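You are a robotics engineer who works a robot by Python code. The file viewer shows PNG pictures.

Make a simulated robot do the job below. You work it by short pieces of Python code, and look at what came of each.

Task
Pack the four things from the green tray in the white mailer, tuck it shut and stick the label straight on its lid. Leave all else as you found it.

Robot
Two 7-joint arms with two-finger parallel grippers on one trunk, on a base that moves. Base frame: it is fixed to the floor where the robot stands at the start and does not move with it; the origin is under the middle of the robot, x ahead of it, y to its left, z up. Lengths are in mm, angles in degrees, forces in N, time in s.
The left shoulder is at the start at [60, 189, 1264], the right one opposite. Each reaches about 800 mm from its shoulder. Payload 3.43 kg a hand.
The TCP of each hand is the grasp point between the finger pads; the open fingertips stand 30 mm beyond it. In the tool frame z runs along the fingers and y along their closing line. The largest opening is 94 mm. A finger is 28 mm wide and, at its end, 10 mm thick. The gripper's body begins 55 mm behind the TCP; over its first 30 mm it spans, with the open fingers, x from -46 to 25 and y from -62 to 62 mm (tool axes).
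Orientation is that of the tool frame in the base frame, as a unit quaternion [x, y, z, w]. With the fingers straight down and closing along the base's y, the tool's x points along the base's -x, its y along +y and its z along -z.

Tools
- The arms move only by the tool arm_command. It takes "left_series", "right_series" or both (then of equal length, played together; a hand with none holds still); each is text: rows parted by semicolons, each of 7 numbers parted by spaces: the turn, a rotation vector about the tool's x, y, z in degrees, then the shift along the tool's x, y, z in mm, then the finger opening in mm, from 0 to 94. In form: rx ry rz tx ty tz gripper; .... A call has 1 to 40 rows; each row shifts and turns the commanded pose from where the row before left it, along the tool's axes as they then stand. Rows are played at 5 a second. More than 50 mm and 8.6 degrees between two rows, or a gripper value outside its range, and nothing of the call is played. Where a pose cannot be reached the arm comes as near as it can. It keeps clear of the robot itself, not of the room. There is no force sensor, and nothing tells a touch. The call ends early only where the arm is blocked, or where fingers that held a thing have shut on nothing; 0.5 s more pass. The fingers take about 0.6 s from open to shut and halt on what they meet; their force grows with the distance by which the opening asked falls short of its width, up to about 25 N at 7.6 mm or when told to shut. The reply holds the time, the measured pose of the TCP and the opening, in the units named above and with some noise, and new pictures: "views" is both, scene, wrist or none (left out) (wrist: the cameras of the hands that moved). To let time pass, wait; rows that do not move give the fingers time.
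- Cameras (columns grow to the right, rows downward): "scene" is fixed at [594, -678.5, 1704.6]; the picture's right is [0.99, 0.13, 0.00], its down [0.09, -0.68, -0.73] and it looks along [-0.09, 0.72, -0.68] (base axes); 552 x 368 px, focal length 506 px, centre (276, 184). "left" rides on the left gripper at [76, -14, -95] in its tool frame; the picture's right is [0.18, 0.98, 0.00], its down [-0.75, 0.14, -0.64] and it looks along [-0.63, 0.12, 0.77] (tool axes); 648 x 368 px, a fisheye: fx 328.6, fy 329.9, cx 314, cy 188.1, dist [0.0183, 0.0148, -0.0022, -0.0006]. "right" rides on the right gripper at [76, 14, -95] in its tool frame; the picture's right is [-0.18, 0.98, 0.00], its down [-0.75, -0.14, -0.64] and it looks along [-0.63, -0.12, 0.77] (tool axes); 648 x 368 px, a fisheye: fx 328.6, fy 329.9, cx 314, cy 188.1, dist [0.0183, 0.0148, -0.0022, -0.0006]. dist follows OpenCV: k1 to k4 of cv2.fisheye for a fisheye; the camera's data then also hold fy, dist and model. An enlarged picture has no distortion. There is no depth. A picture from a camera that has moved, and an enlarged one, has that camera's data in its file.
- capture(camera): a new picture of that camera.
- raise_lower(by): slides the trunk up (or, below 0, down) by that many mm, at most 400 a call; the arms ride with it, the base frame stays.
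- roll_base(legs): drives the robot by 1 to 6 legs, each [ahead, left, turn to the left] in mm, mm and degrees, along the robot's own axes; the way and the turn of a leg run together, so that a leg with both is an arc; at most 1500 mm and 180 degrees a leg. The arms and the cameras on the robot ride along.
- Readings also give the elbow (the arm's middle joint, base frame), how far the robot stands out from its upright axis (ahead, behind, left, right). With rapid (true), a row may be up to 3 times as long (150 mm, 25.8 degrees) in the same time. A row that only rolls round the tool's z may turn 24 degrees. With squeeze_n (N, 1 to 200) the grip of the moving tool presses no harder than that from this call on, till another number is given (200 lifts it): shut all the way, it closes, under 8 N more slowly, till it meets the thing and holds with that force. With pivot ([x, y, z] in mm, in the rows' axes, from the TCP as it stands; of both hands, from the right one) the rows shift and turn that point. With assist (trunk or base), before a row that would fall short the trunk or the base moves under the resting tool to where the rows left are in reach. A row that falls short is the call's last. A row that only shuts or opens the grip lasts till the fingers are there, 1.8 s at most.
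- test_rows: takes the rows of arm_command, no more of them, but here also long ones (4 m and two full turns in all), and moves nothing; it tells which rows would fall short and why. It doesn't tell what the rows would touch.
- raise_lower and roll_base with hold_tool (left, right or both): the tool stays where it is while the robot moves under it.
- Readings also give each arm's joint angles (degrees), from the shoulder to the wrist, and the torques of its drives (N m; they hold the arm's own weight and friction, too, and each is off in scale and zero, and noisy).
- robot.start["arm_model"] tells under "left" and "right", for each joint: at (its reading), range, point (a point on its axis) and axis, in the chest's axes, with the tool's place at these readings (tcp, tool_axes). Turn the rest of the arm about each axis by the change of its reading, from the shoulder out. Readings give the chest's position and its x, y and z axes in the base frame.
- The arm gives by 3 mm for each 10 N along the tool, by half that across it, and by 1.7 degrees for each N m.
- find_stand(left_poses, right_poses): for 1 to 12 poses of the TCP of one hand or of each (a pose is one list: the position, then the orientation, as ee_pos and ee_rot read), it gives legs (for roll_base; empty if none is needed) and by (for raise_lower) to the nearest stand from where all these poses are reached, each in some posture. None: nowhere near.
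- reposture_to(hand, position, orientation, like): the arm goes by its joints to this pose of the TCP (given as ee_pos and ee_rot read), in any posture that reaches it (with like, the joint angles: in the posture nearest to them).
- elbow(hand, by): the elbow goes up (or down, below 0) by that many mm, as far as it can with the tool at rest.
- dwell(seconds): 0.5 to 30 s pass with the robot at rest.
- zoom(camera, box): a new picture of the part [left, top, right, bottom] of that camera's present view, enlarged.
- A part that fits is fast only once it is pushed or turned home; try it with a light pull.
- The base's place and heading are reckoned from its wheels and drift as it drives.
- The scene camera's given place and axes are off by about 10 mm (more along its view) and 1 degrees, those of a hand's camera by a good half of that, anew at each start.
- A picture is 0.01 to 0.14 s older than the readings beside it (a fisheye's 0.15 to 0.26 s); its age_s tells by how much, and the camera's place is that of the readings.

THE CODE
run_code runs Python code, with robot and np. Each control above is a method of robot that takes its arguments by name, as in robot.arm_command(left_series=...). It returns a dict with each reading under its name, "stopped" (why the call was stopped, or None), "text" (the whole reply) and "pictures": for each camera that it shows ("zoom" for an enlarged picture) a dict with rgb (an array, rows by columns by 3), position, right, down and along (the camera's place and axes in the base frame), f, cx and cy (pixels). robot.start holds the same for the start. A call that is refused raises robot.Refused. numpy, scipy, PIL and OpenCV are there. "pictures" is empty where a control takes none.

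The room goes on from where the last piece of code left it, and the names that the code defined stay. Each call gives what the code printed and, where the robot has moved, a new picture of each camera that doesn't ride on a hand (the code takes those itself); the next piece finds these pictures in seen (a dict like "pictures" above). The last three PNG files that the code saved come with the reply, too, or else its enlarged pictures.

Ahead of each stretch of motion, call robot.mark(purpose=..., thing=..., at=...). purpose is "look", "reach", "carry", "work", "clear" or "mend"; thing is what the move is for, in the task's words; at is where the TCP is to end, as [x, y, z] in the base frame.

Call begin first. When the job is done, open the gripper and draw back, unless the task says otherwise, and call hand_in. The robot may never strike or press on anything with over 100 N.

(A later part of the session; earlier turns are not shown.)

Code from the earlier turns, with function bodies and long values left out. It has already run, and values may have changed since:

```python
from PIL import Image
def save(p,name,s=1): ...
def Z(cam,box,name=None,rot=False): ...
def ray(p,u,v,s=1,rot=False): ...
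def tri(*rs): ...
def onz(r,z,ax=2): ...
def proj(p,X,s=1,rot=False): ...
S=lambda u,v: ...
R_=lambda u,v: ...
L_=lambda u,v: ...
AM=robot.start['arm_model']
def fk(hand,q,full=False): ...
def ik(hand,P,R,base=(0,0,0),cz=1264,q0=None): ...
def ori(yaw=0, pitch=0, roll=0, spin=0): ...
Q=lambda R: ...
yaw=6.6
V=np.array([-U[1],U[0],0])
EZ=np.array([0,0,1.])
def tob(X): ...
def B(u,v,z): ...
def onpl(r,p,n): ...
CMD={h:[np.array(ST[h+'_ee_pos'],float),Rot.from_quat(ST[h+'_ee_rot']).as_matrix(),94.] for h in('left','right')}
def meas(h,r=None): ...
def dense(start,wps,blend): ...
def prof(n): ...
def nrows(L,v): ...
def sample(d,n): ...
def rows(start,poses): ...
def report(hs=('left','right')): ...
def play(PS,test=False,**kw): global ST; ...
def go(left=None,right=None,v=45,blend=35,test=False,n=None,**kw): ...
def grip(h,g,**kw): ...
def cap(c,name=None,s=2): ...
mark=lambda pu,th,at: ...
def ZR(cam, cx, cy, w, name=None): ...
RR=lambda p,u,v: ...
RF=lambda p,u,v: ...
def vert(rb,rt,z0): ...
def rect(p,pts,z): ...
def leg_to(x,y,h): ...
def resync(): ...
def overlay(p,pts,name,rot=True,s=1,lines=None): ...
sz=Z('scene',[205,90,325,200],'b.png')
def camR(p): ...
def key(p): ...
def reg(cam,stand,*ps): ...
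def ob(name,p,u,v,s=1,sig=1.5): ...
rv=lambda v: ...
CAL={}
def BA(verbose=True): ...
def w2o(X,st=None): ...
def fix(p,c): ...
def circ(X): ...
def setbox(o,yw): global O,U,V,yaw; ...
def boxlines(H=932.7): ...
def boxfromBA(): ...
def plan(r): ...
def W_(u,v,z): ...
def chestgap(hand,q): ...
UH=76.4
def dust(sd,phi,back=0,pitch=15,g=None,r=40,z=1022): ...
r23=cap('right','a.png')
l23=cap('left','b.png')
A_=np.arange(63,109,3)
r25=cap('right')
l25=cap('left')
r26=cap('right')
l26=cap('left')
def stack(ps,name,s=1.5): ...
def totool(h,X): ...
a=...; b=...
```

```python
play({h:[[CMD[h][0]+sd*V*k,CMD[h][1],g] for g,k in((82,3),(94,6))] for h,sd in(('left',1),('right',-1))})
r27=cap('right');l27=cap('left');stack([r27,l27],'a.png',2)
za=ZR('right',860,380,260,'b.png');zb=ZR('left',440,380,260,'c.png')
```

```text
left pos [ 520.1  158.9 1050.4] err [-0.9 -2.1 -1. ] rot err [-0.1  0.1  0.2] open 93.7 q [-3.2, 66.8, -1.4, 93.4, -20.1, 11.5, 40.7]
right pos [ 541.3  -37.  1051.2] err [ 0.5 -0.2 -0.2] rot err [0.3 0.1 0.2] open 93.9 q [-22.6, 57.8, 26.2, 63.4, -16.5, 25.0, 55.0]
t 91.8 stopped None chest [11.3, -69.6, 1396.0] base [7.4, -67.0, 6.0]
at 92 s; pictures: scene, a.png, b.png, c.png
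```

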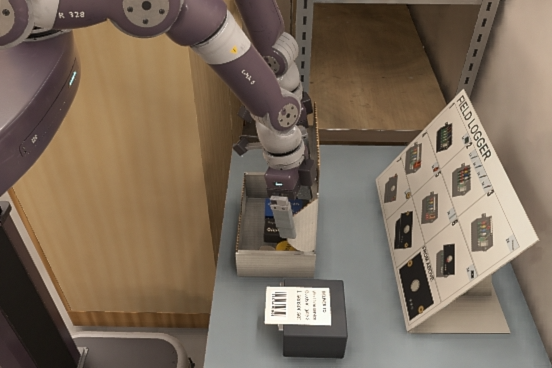

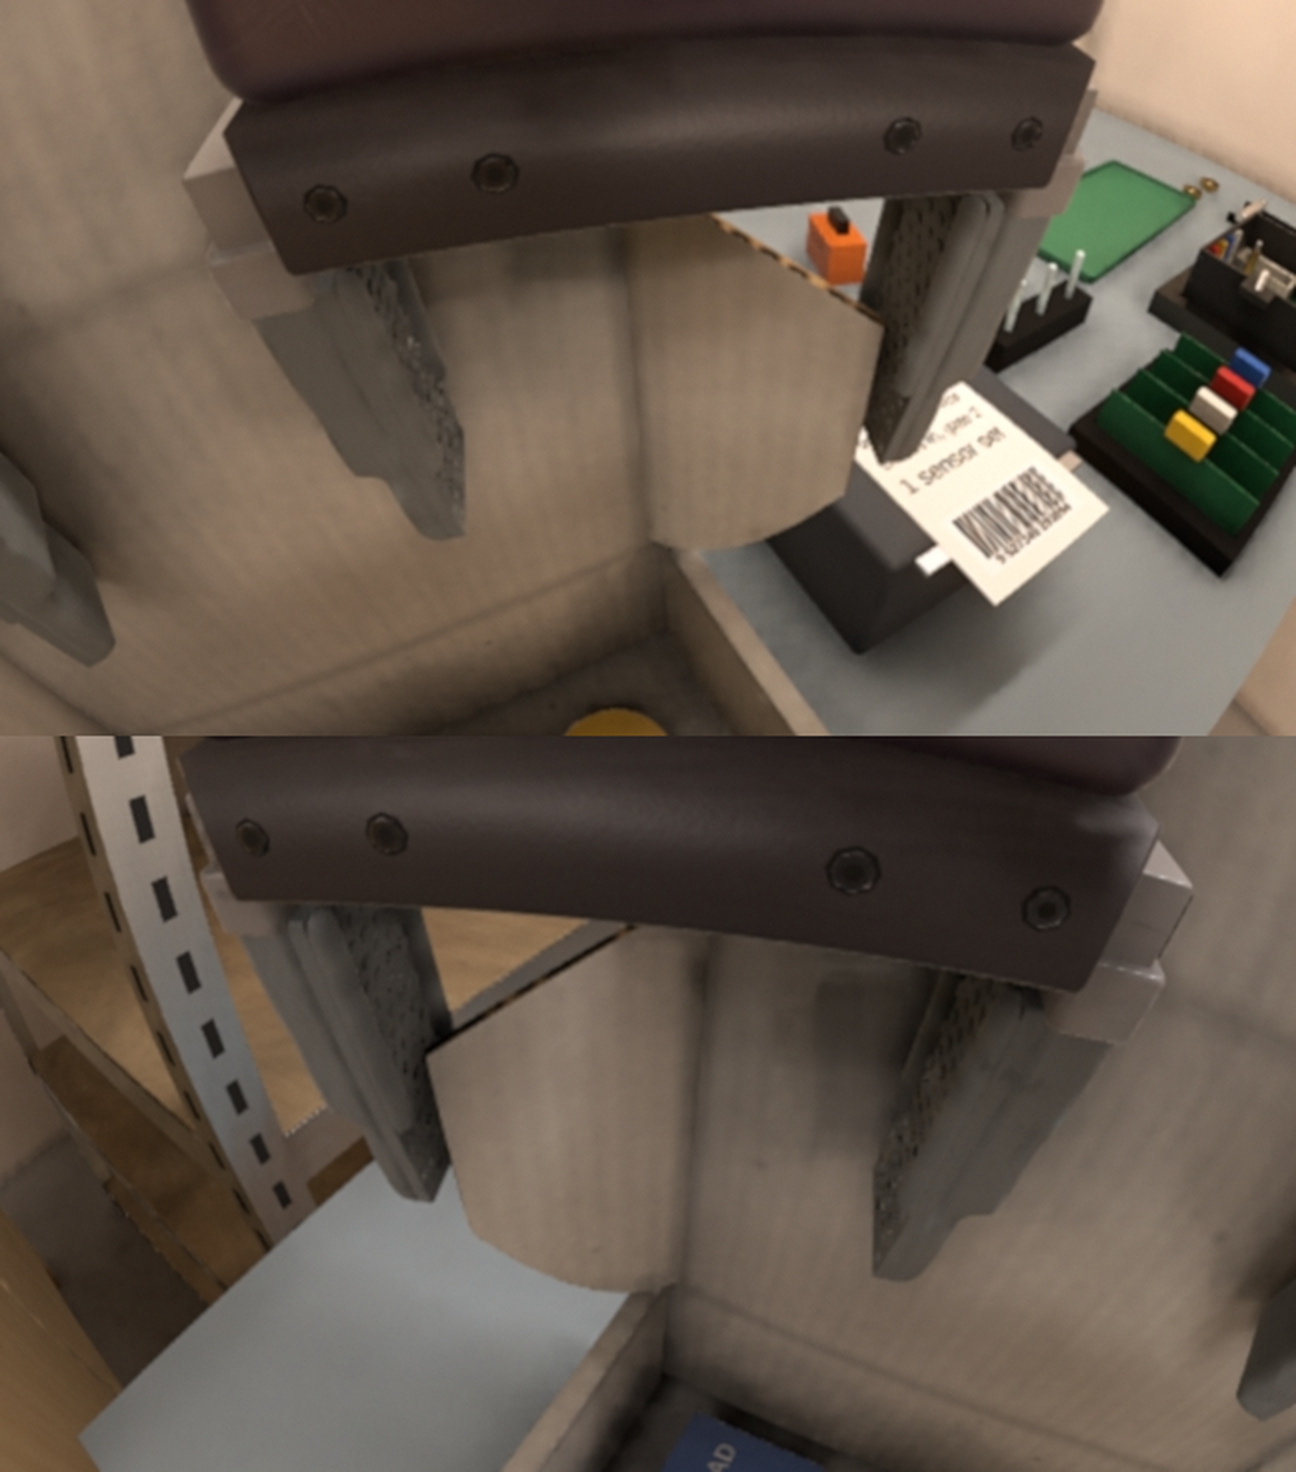

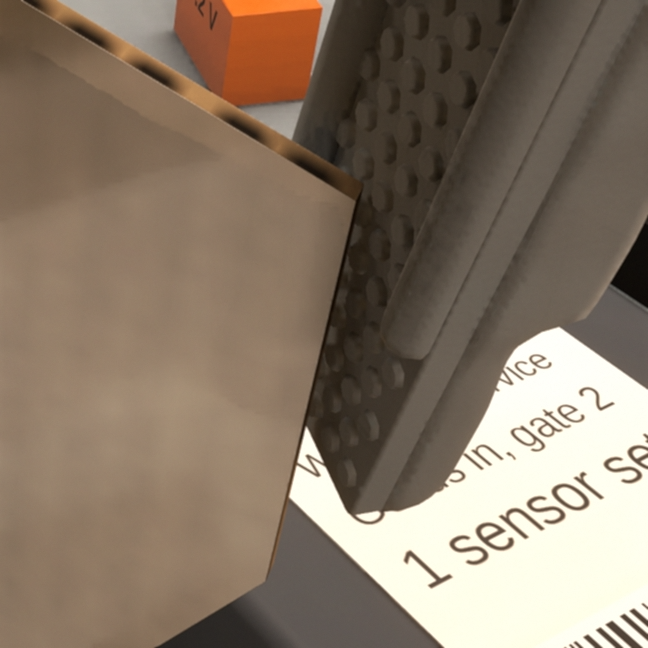

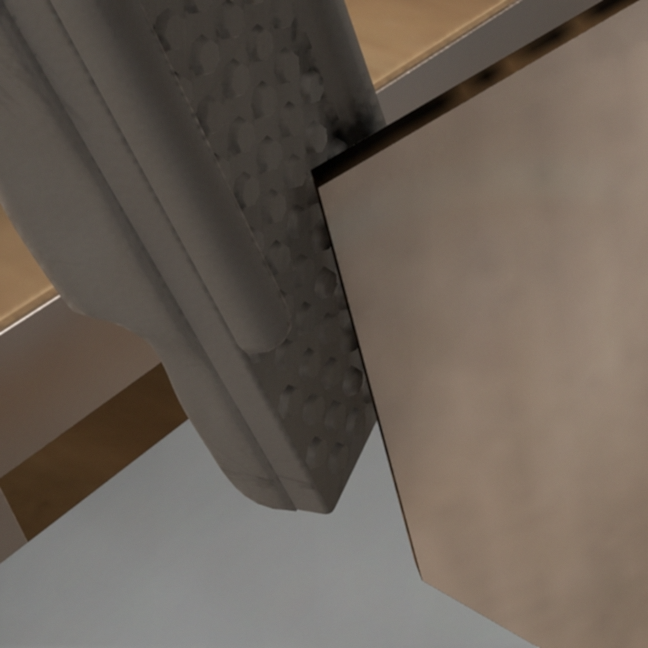

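```python
ZH=934.5;LL=149.3;TT=58.5
def lidpt(th,s,d,v):
    t=np.radians(th);return B(UH-s*np.cos(t)-d*np.sin(t),v,ZH+s*np.sin(t)-d*np.cos(t))
def dl(sd,phi,th,back=0,g=None,pitch=8):
    p,R,_=dust(sd,phi,back,pitch,None,40,1031.5);Rh=rv(-V*(90-th));H=B(UH,0,ZH)
    return (H+Rh@(p-H),Rh@R,g)
print(tob(dl(1,92,33)[0]),tob(lidpt(33,127,44,107)))
KP=[('left',*CMD['left'][:2],None),('right',*CMD['right'][:2],None),('left',*dl(1,75,90)[:2],None),('right',*dl(-1,75,90)[:2],None),
('left',*dl(1,92,33)[:2],[0,40,30,90,0,-60,0]),('right',*dl(-1,92,33)[:2],[0,40,30,90,0,-60,0]),('left',*dl(1,92,33,45)[:2],[0,40,30,90,0,-60,0]),('right',*dl(-1,92,33,45)[:2],[0,40,30,90,0,-60,0]),
('right',B(-125,-20,1020),ori(yaw,35),[0,40,30,90,0,-30,0]),('left',B(45,0,965),ori(yaw,5),None),('right',B(-60,-235,931),ori(yaw,90,0,-90),[0,40,30,90,0,-80,90]),('right',B(-100,0,955),ori(yaw,82,0,-90),[0,40,30,90,0,-80,90])]
for b in [(7,-67,6),(-43,-72,6),(-73,-75,6)]:
    print(b)
    for h,P,R,q0 in KP:
        q,e1,e2=ik(h,P,R,b,1396,q0);print('  ',h,q.round(),round(e1),round(e2,1),'gap',round(chestgap(h,q)))
W={h:[dl(sd,92,t) for t in range(90,32,-3)]+[dl(sd,92,33,45)] for h,sd in(('left',1),('right',-1))}
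_=go(**W,test=True,blend=0)
```

```text
[-53.9 106.  966.5] [-54.1 107.  966.8]
(7, -67, 6)
   left [ -4.  53.  29.  73. -15.  16.  35.] 0 0.0 gap 172
   right [-22.  61.  19.  70. -18.  23.  57.] 0 0.0 gap 143
   left [  2.  55.  22.  76.   7.  19. -23.] 0 0.0 gap 190
   right [-17.  60.  16.  74.  -1.  22.   3.] 0 0.0 gap 159
   left [ -2.  77.  47.  78.   2. -87.   3.] 0 0.0 gap 73
   right [-39.  78.  39.  75.  37. -75.  10.] 0 0.0 gap 12
   left [ -3.  72.  53.  84.   3. -94.   3.] 0 0.0 gap 47
   right [-45.  73.  45.  81.  42. -78.  15.] 0 0.0 gap -25
   right [-51.  55.  32.  95.  49. -37.   3.] 0 0.0 gap -16
   left [-14.  79.  14.  57.  -3.  26.  16.] 0 0.0 gap 165
   right [ -10.  109.   33.   56.   10. -107.   93.] 0 0.0 gap 92
   right [-63.  99.  25.  58.  63. -83.  91.] 0 0.0 gap 4
(-43, -72, 6)
   left [-3. 64. 18. 64. -9. 24. 29.] 0 0.0 gap 192
   right [-20.  72.   9.  58. -13.  32.  48.] 0 0.0 gap 162
   left [  1.  65.  15.  64.   5.  29. -21.] 0 0.0 gap 205
   right [-15.  70.   9.  61.  -0.  32.   1.] 0 0.0 gap 176
   left [ -2.  78.  41.  75.   2. -78.   2.] 0 0.0 gap 98
   right [-33.  80.  34.  71.  32. -70.   5.] 0 0.0 gap 46
   left [ -2.  72.  47.  81.   2. -86.   3.] 0 0.0 gap 73
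   right [-38.  74.  40.  78.  35. -74.   9.] 0 0.0 gap 15
   right [-45.  59.  27.  91.  49. -33.  -4.] 0 0.0 gap 26
   left [-13.  94.   2.  39.  -2.  40.  13.] 0 0.0 gap 179
   right [ -7. 110.  27.  52.   8. -99.  91.] 0 0.0 gap 104
   right [-55. 101.  21.  54.  56. -80.  87.] 0 0.0 gap 7
(-73, -75, 6)
   left [-3. 71. 12. 56. -7. 31. 27.] 0 0.0 gap 202
   right [-19.  81.   3.  48. -10.  40.  45.] 0 0.0 gap 172
   left [  1.  72.   9.  55.   4.  36. -19.] 0 0.0 gap 214
   right [-15.  78.   3.  50.   0.  40.  -0.] 0 0.0 gap 184
   left [ -2.  79.  37.  72.   2. -73.   2.] 0 0.0 gap 114
   right [-30.  82.  31.  68.  30. -66.   2.] 0 0.0 gap 65
   left [ -2.  73.  44.  79.   2. -81.   2.] 0 0.0 gap 89
   right [-34.  75.  37.  75.  33. -71.   6.] 0 0.0 gap 37
   right [-41.  61.  24.  88.  50. -30. -10.] 0 0.0 gap 47
   left [-12. 112. -12.  20.  -1.  54.  12.] 5 1.3 gap 173
   right [ -7. 111.  23.  49.   7. -94.  90.] 0 0.0 gap 113
   right [-51. 104.  18.  51.  52. -77.  84.] 0 0.0 gap 17
right hand would fall short: row 11, 12, 13 (row 11: the arm would meet the robot's body; short by 9.0 mm and 4.0 degrees; another posture of the arm reaches the last pose; with assist the robot looks for a place from which the rows are in reach)
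at 92 s; pictures: scene
```

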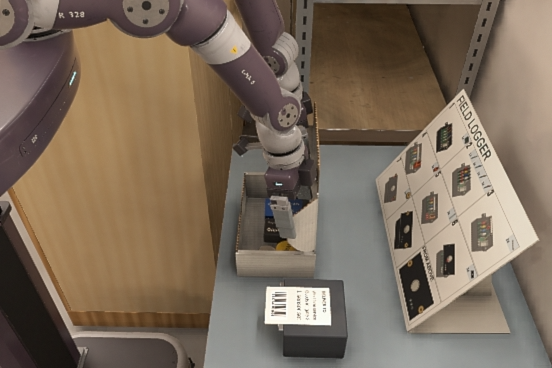

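```python
mark('work','lid of the white mailer',CMD['right'][0])
ST=robot.roll_base(legs=[[-90,15,0]],hold_tool='both');resync();report()
r28=cap('right');l28=cap('left')
overlay(fix(r28,'right'),[w2o(CAL['X'][k]) for k in('L1','L2','L3','L4')],'a.png',s=2,lines=boxlines());overlay(fix(l28,'left'),None,'b.png',s=2,lines=boxlines())
r29=ZR('right',940,510,420);overlay(fix(r29,'right'),[w2o(CAL['X'][k]) for k in('L1','L2','L3','L4')],'c.png',s=2,lines=boxlines())
```

```text
left pos [ 523.2  159.6 1049.9] err [0. 0. 0.] rot err [0. 0. 0.] open 93.7 q [-4.3, 82.2, -9.4, 65.2, -8.0, 31.9, 28.8]
right pos [ 542.6  -37.4 1050.1] err [0. 0. 0.] rot err [0. 0. 0.] open 93.9 q [-17.6, 79.6, 9.3, 39.4, -9.3, 43.0, 41.9]
t 94.5 stopped None chest [-79.2, -64.1, 1396.2] base [-83.9, -65.2, 5.5]
at 94 s; pictures: scene, a.png, b.png, c.png
```

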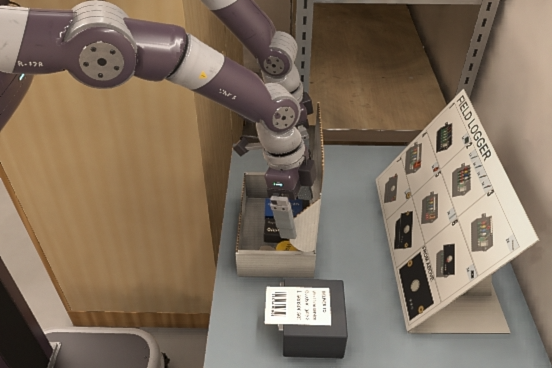

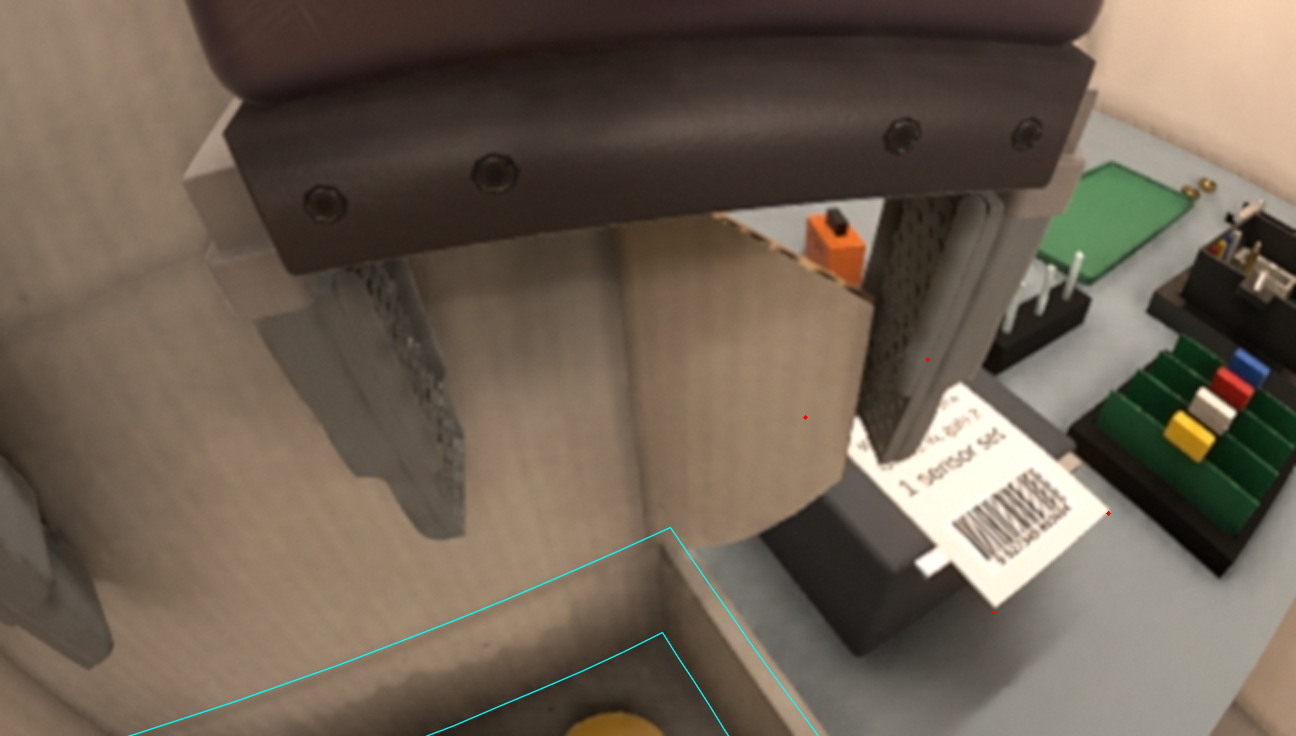

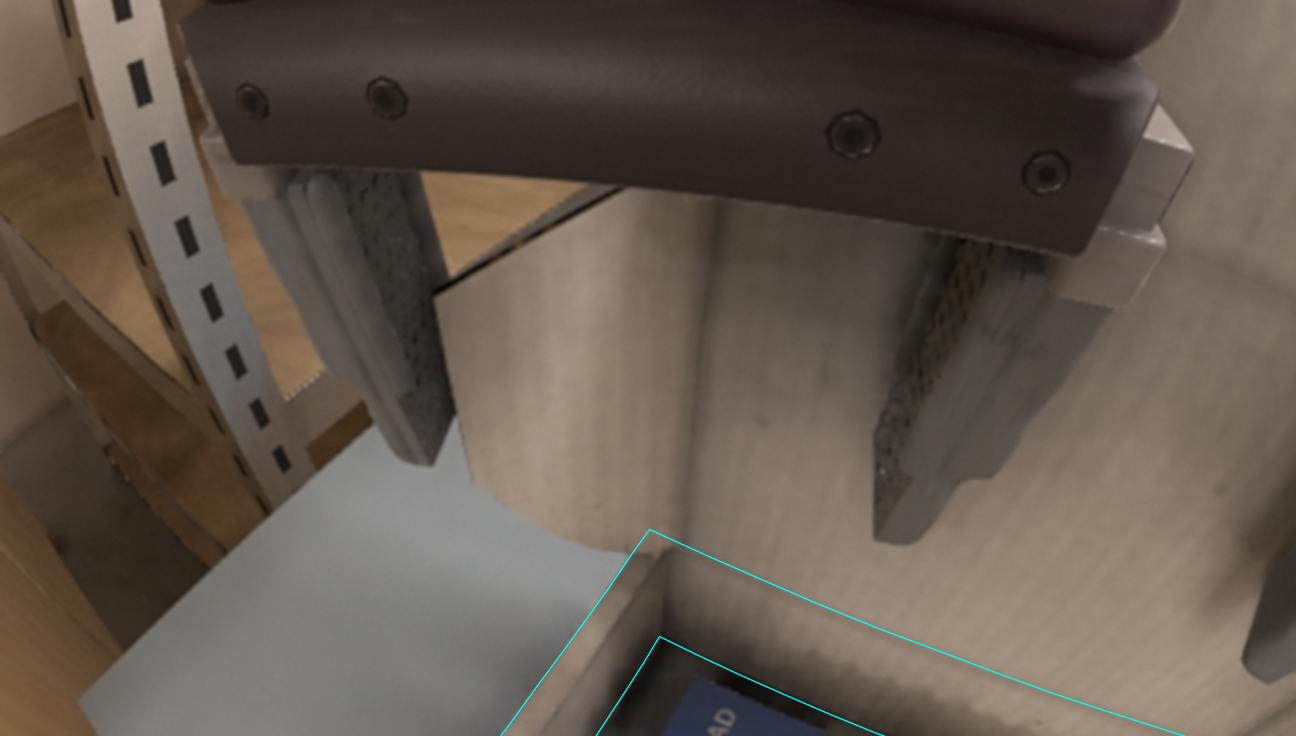

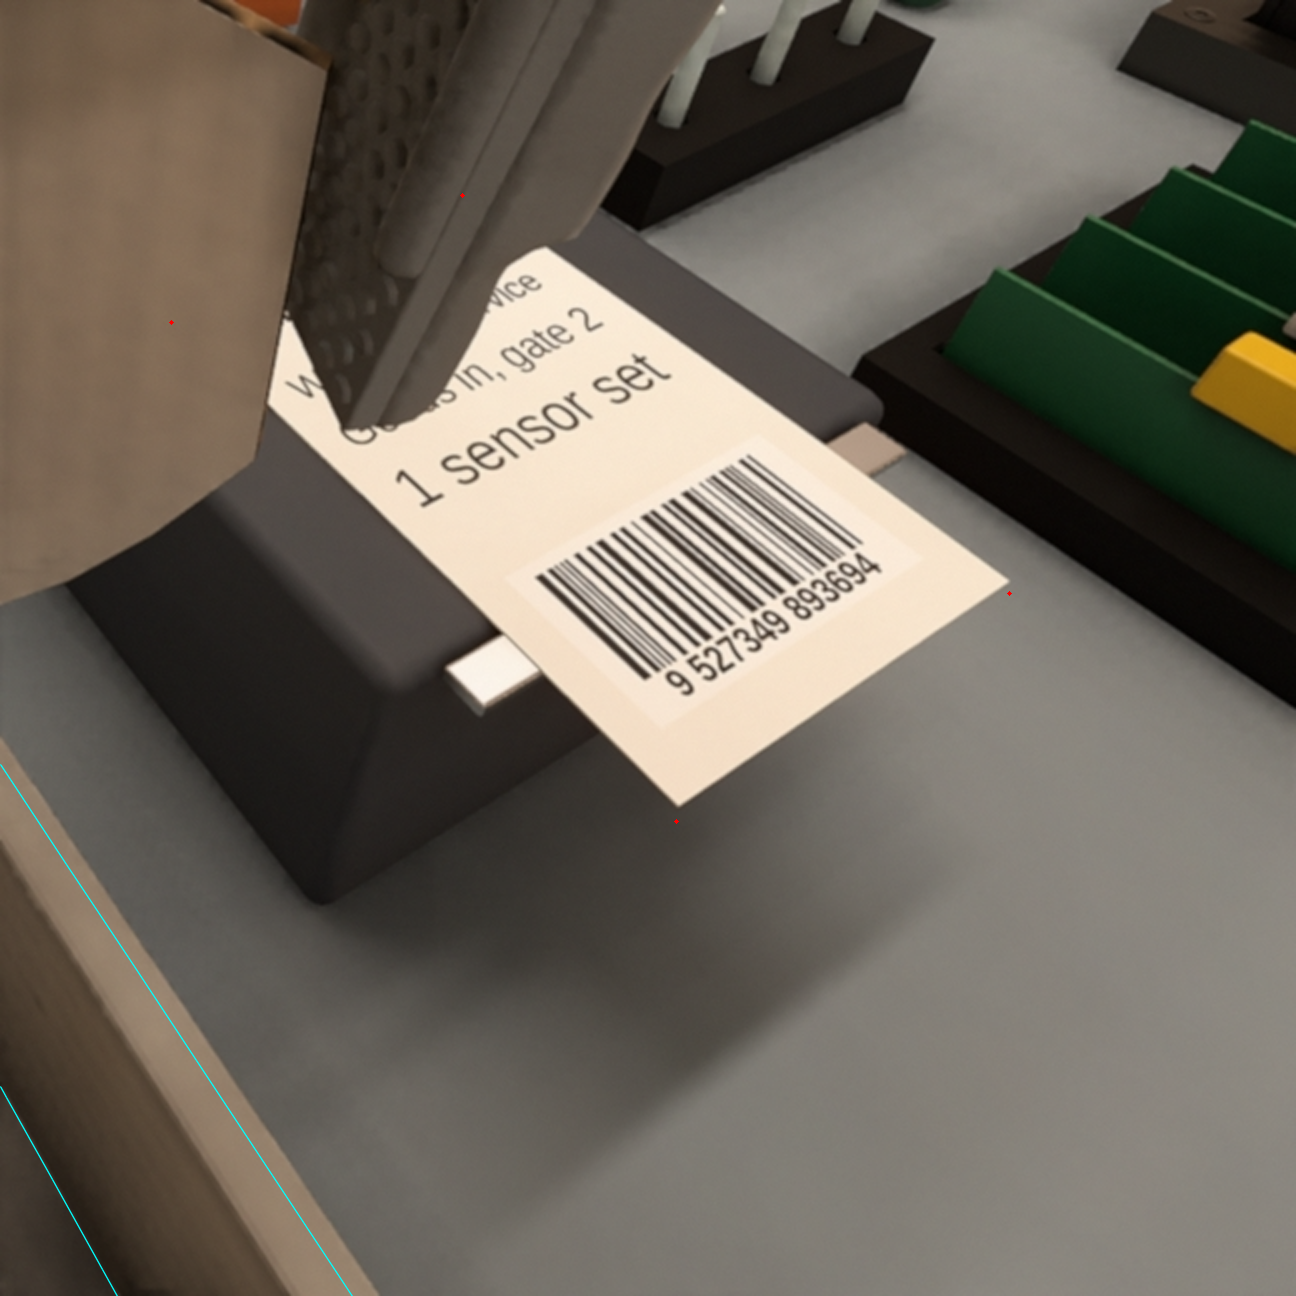

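```python
STAND=3
reg('right',3,r28);reg('left',3,l28);reg('right',2,r27,r25,r23);reg('left',2,l27,l23)
for a in [('L3',r29,1010,581,2),('L4',r29,679,807,2),('pin3',r28,1079,256,2,1),('pin3',r27,1080,254,2,1),('L3',r27,1110,508,2,1),('L4',r27,995,604,2,1),('L3',r25,1114,510,2,1),('L4',r25,1003,605,2,1),('L1',r25,817,413,2,1),('L2',r25,937,360,2,1),
 ('tc',l28,79,702,2,1),('tc',l27,80,703,2,1),('tc',sz,340,360,2),('tc',r23,402,323,2,1),('iBLB',l28,663,631,2,2),('iBRB',r28,664,627,2,2),('FRT',r23,331,664,2,1),('FLT',r23,394,366,2,1),('FLT',l23,1003,670,2,1),('FRT',l23,936,362,2,1)]: ob(*a)
BA(False);boxfromBA()
for h,p,a,b in [('right',r28,(872,298),(842,480)),('left',l28,(434,294),(472,483)),('right',r27,(884,322),(844,494)),('left',l27,(427,1054-736),(472,1236-736))]:
    f=fix(p,h);X=onz(RF(f,*a),1057 if p is r28 or p is l28 else 1054);Y=onz(RF(f,*b),1003.5 if p is r28 or p is l28 else 1000.5);t=tob(X);print(h,t,tob(Y),totool(h,X))
s28=Z('scene',[230,90,350,280]);overlay(fix(s28,'scene'),[lidpt(t,208,0,96) for t in(90,93,96)],'a.png',False,2,boxlines())
```

```text
{'scene': array([ 1.34,  2.94, -0.66,  0.34, -0.23, -0.46]), 'left': array([-1.37, -1.13,  3.89,  0.06, -0.58,  0.01]), 'right': array([-0.31, -0.7 , -4.38, -0.09,  0.13,  0.3 ])} [[0.   0.   0.  ]
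 [1.76 1.83 0.16]
 [3.66 2.9  0.73]
 [2.01 3.96 0.75]] sd [4.94 4.63 4.45 0.23 0.25 0.25 0.65 0.67 0.89 0.2  0.15 0.13 0.59 0.52 0.87 0.13 0.13 0.1  0.73 0.95 0.1  0.87 1.11 0.13 1.12 1.62 0.2 ]
[500.   57.3   0. ] 5.638270813002401 {'FLT': array([-78.6, 119.9, 933. ]), 'FRT': array([ -77.6, -120. ,  933. ]), 'BLT': array([ 78.6, 119.8, 933. ]), 'BRT': array([  77.6, -119.7,  933.3]), 'iBLB': array([ 74.5, 112. , 861.1]), 'iBRB': array([  73.9, -111.7,  861.2]), 'notchL': array([-75.8,  10.7, 932.4]), 'L1': array([  99.3, -198. ,  932.5]), 'L2': array([  98.5, -274.8,  932.2]), 'L3': array([ -16. , -273.6,  931.5]), 'L4': array([ -15.3, -197. ,  931.8])}
right [  22.3 -140.6 1057. ] [  19.7 -139.7 1003.5] [ -3.9 -43.4  -6.4]
left [  21.2  141.  1057. ] [  19.7  140.7 1003.5] [-3.  43.1 -6.7]
right [  18.4 -141.3 1054. ] [  18.  -139.8 1000.5] [  0.  -45.3  -4.1]
left [  18.5  142.  1054. ] [  17.5  140.2 1000.5] [-0.1 44.9 -4.2]
at 94 s; pictures: a.png
```

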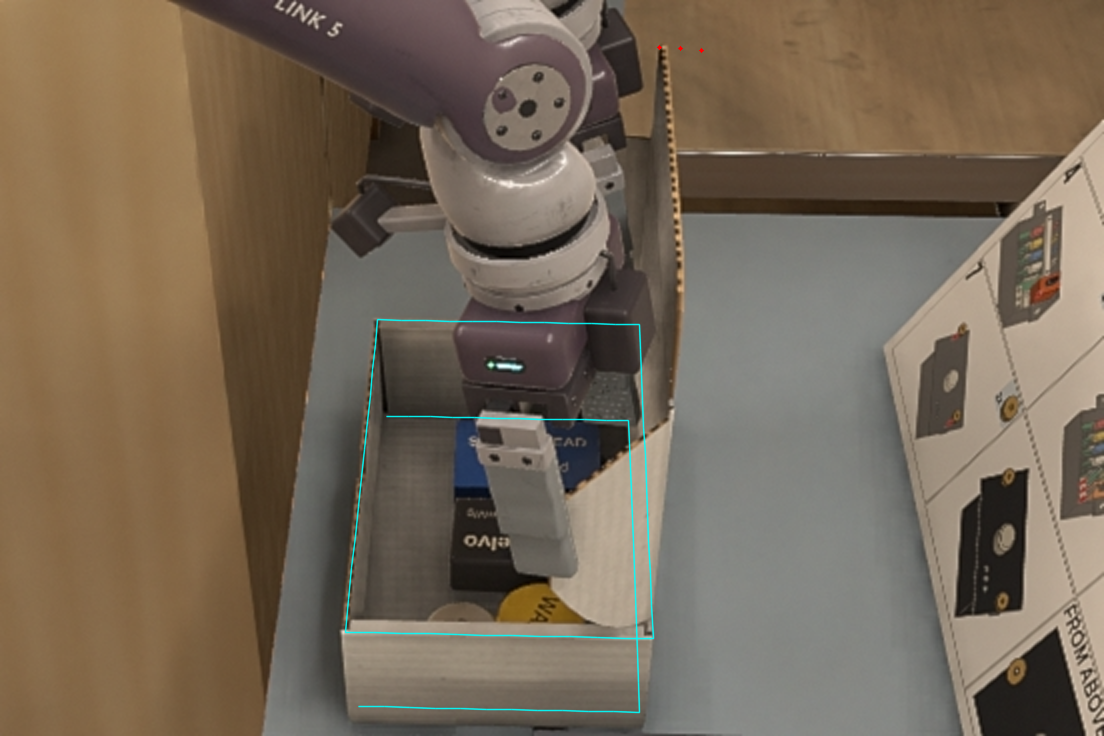

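```python
HS=(('left',1),('right',-1))
W={h:[dl(sd,90,90,g=70),dl(sd,94,90,g=12)]+[dl(sd,94,t) for t in range(87,32,-3)]+[dl(sd,94,33,45)] for h,sd in HS}
go(**W,test=True,blend=0)
mark('work','side flaps of the white mailer',dl(-1,94,90)[0])
PS={}
for h,sd in HS:
    PS[h]=sample(dense(CMD[h],[dl(sd,90,90,g=72)],0),4)+[list(dl(sd,a,90,g=g)) for a,g in((90,58),(91,43),(92,28),(93,16),(94,12))]
play(PS,squeeze_n=5)
play({h:[[CMD[h][0],CMD[h][1],0]] for h in CMD},squeeze_n=5)
r30=cap('right');l30=cap('left');stack([r30,l30],'a.png',2)
s30=Z('scene',[230,90,350,280]);overlay(fix(s30,'scene'),[lidpt(t,208,0,96) for t in(87,90,93,96)],'b.png',False,2,boxlines())
```

```text
left hand would fall short: row 8, 9, 10, 11 (row 8: joint 3 at its end (1 is at the shoulder); short by 8.0 mm and 3.0 degrees; another posture of the arm reaches the last pose; with assist the robot looks for a place from which the rows are in reach)
left pos [ 522.   162.3 1061.5] err [ 0.1 -2.1  0.3] rot err [0.1 0.2 0.3] open 26.6 q [-2.7, 81.6, -9.6, 63.4, -1.9, 36.6, 8.2]
right pos [ 541.   -43.5 1061. ] err [-1.5 -0.1 -0.2] rot err [-0.2  0.1  0.1] open 27.4 q [-15.7, 78.8, 8.2, 40.0, -3.9, 45.5, 22.2]
t 99.2 stopped None chest [-79.3, -64.2, 1396.3] base [-83.9, -65.2, 5.5]
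left pos [ 522.4  161.9 1060.8] err [ 0.5 -2.5 -0.4] rot err [0.1 0.1 0.3] open 6.5 q [-2.7, 81.6, -9.5, 63.6, -1.9, 36.3, 8.3]
right pos [ 540.8  -43.4 1061. ] err [-1.7  0.  -0.2] rot err [-0.4  0.1  0.2] open 6.9 q [-15.8, 78.9, 8.1, 39.9, -4.2, 45.8, 22.5]
t 100.7 stopped None chest [-79.5, -63.9, 1396.3] base [-83.9, -65.2, 5.5]
at 101 s; pictures: scene, a.png, b.png
```

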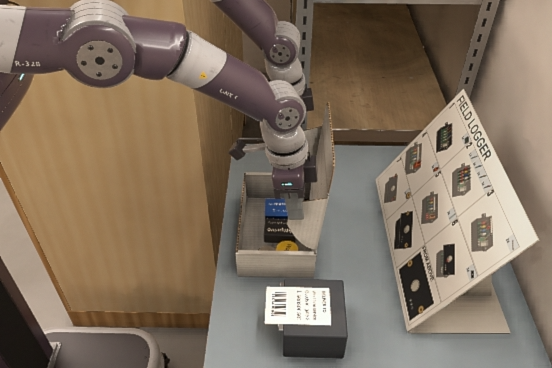

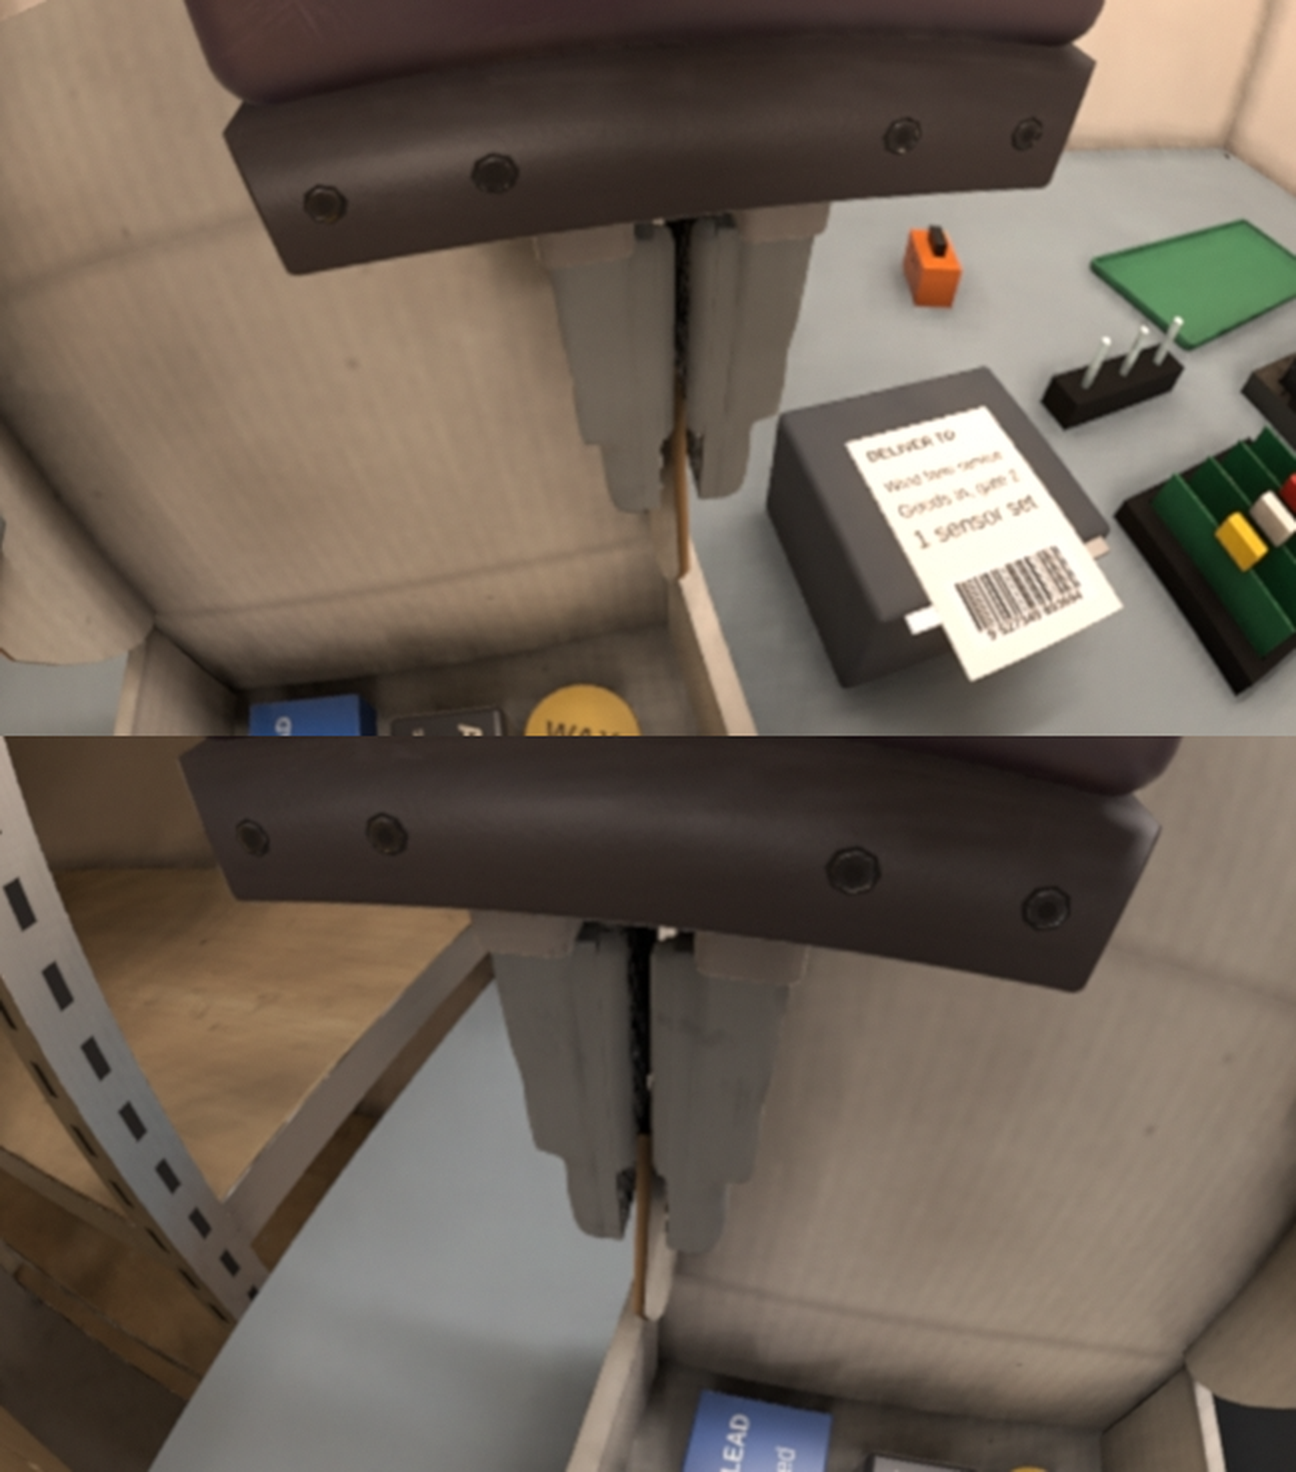

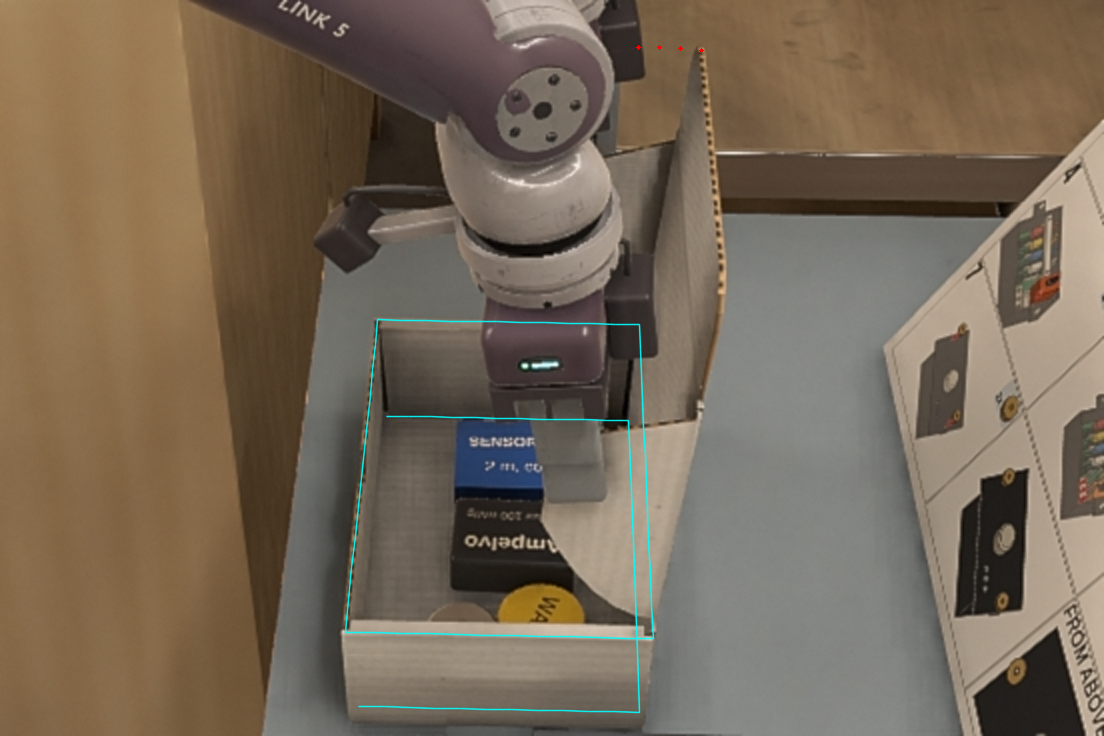

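```python
W={h:[dl(sd,94,t) for t in np.linspace(87,31.5,20)] for h,sd in HS}
go(**W,test=True,blend=0,v=35)
W2={h:W[h]+[dl(sd,94,31.5,45)] for h,sd in HS}
go(**W2,test=True,blend=0,v=35)
print(ST['left_elbow'],ST['right_elbow'])
for q0 in ([0,82,-10,63,0,36,8],[0,74,8,50,0,40,8],[0,70,20,36,0,45,8]):
    q=ik('left',*CMD['left'][:2],(-84,-65,5.5),1396,q0)[0];print(q,fk('left',q,True)[2][3])
```

```text
left hand would fall short: row 7, 9, 10, 11 (row 7: joint 3 at its end (1 is at the shoulder); short by 13.0 mm and 5.0 degrees; another posture of the arm reaches the last pose; with assist the robot looks for a place from which the rows are in reach)
left hand would fall short: row 6, 8, 9, 10, 11, 12 (row 6: joint 3 at its end (1 is at the shoulder); short by 3.0 mm and 1.0 degrees; another posture of the arm reaches the last pose; with assist the robot looks for a place from which the rows are in reach)
right hand would fall short: row 13 (row 13: the arm would meet the robot's body; short by 14.0 mm and 0.0 degrees; another posture of the arm reaches the last pose; with assist the robot looks for a place from which the rows are in reach)
[274.3, 145.3, 1434.1] [288.6, -131.1, 1400.2]
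[-2.2 82.6 -9.9 62.6 -1.4 36.8  7.4] [376.7 176.3  35.7]
[-2.2 74.2  8.8 50.7 -1.4 38.5  7.3] [372.  176.4  29.4]
[-2.2 69.2 23.  38.2 -1.3 41.7  7.2] [363.2 176.8  16.7]
at 101 s; pictures: scene
```

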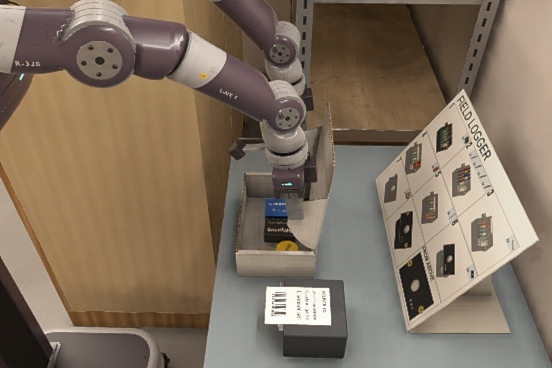

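```python
mark('work','lid of the white mailer',dl(1,94,31.5)[0])
ST=robot.elbow(hand='left',by=-18);report()
go(**W,test=True,blend=0,v=35)
_=go(left=W2['left'],right=W['right']+[(dl(-1,94,31.5,45)[0]-10*V,rv([0,0,15])@dl(-1,94,31.5)[1])],test=True,blend=0,v=35)
```

```text
left pos [ 522.7  161.6 1060.9] err [ 0.8 -2.8 -0.3] rot err [0.1 0.2 0.3] open 6.4 q [-2.7, 81.7, -9.6, 63.3, -1.9, 36.6, 8.3]
right pos [ 541.2  -43.5 1061.1] err [-1.3 -0.1 -0.1] rot err [-0.4  0.1  0.2] open 6.9 q [-15.8, 79.0, 8.0, 39.7, -4.2, 45.8, 22.5]
t 101.6 stopped None chest [-79.6, -64.0, 1396.3] base [-83.9, -65.2, 5.5]
left hand would fall short: row 7, 9, 10, 11 (row 7: joint 3 at its end (1 is at the shoulder); short by 13.0 mm and 5.0 degrees; another posture of the arm reaches the last pose; with assist the robot looks for a place from which the rows are in reach)
left hand would fall short: row 7, 9, 10, 11, 12, 14 (row 7: joint 3 at its end (1 is at the shoulder); short by 10.0 mm and 4.0 degrees; another posture of the arm reaches the last pose; with assist the robot looks for a place from which the rows are in reach)
right hand would fall short: row 12, 13, 14 (row 12: the arm would meet the robot's body; short by 15.0 mm and 5.0 degrees; another posture of the arm reaches the last pose; with assist the robot looks for a place from which the rows are in reach)
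at 102 s; pictures: scene
```

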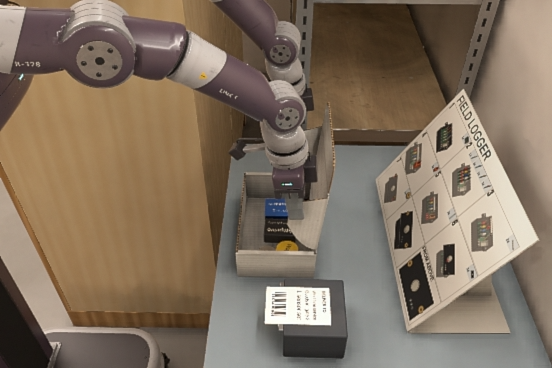

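```python
print(ST['text'][:200],'...',ST['text'][-300:])
def shoulder(h):
    c=np.array(ST['chest position']);A=np.array(ST['chest axes']);return c+A.T@np.array(AM[h]['point'][1])
def inplane(h,w,off=0):
    p,R,g=w;c=p+15*R[:,2];n=np.cross(EZ,c-shoulder(h));n/=np.linalg.norm(n)
    a=np.degrees(np.arctan((R[:,2]@n)/(R[:,1]@n)))+off;R2=R@rv([a,0,0]);return (c-15*R2[:,2],R2,g),a
print([round(inplane('left',w)[1],1) for w in W['left']])
for off in(0,-0.5,0.5):
    _=go(left=[inplane('left',w,off)[0] for w in W2['left']],right=W['right'],test=True,blend=0,v=35)
```

```text
time: 101.6
left_ee_pos: [522.7, 161.6, 1060.9]
left_ee_rot: [-0.086, 0.994, 0.007, 0.068]
left_opening: 6.4
left_joint angles: [-2.7, 81.7, -9.6, 63.3, -1.9, 36.6, 8.3]
left_joint torques: [-0.93, -1 ... 9, 0.08]
right_elbow: [289.7, -131.1, 1398.0]
trunk travel left (down, up): [-968.0, 22.0]
robot x, y, heading: [-83.9, -65.2, 5.5]
stands out: [663.0, 259.0, 258.0, 269.0]
chest position: [-79.6, -64.0, 1396.3]
chest axes: [[0.995, 0.0997, -0.0026], [-0.0997, 0.995, -0.0005], [0.0026, 0.0008, 1.0]]
[np.float64(0.9), np.float64(1.1), np.float64(1.2), np.float64(1.3), np.float64(1.4), np.float64(1.5), np.float64(1.6), np.float64(1.7), np.float64(1.8), np.float64(1.9), np.float64(2.0), np.float64(2.1), np.float64(2.2), np.float64(2.3), np.float64(2.4), np.float64(2.4), np.float64(2.5), np.float64(2.6), np.float64(2.6), np.float64(2.7)]
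every row is in reach
every row is in reach
every row is in reach
at 102 s; pictures: scene
```

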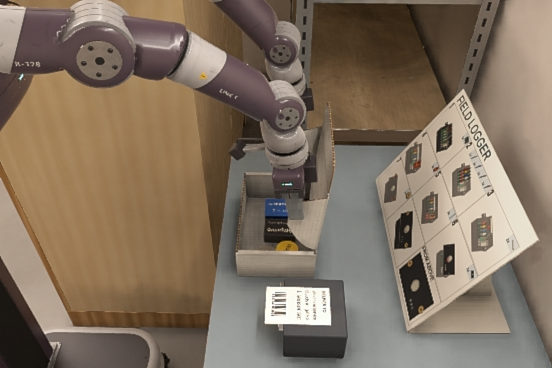

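```python
def arcW(t0,t1,n=10):
    T_=np.linspace(t0,t1,n+1)[1:]
    return dict(left=[inplane('left',dl(1,94,t))[0] for t in T_],right=[dl(-1,94,t) for t in T_])
go(**arcW(90,66),blend=0,v=35)
r31=cap('right');l31=cap('left');stack([r31,l31],'a.png',2)
s31=Z('scene',[200,110,350,280]);overlay(fix(s31,'scene'),[lidpt(t,208,0,96) for t in(66,69,72,75)],'b.png',False,2,boxlines())
_=go(**arcW(66,31.5),blend=0,v=30,test=True)
```

```text
left pos [ 473.7  157.7 1034.5] err [-0.7 -2.5  2.2] rot err [ 0.2 -0.1 -0.1] open 6.5 q [-2.6, 69.0, 4.9, 93.2, 1.0, -19.4, 4.9]
right pos [ 492.7  -47.7 1033.9] err [-2.3  0.4  1.6] rot err [-0.1  0.3  0.2] open 6.9 q [-20.5, 46.8, 67.4, 29.9, -62.3, 12.6, 83.2]
t 103.4 stopped None chest [-81.2, -65.2, 1397.3] base [-83.9, -65.2, 5.5]
every row is in reach
at 103 s; pictures: scene, a.png, b.png
```

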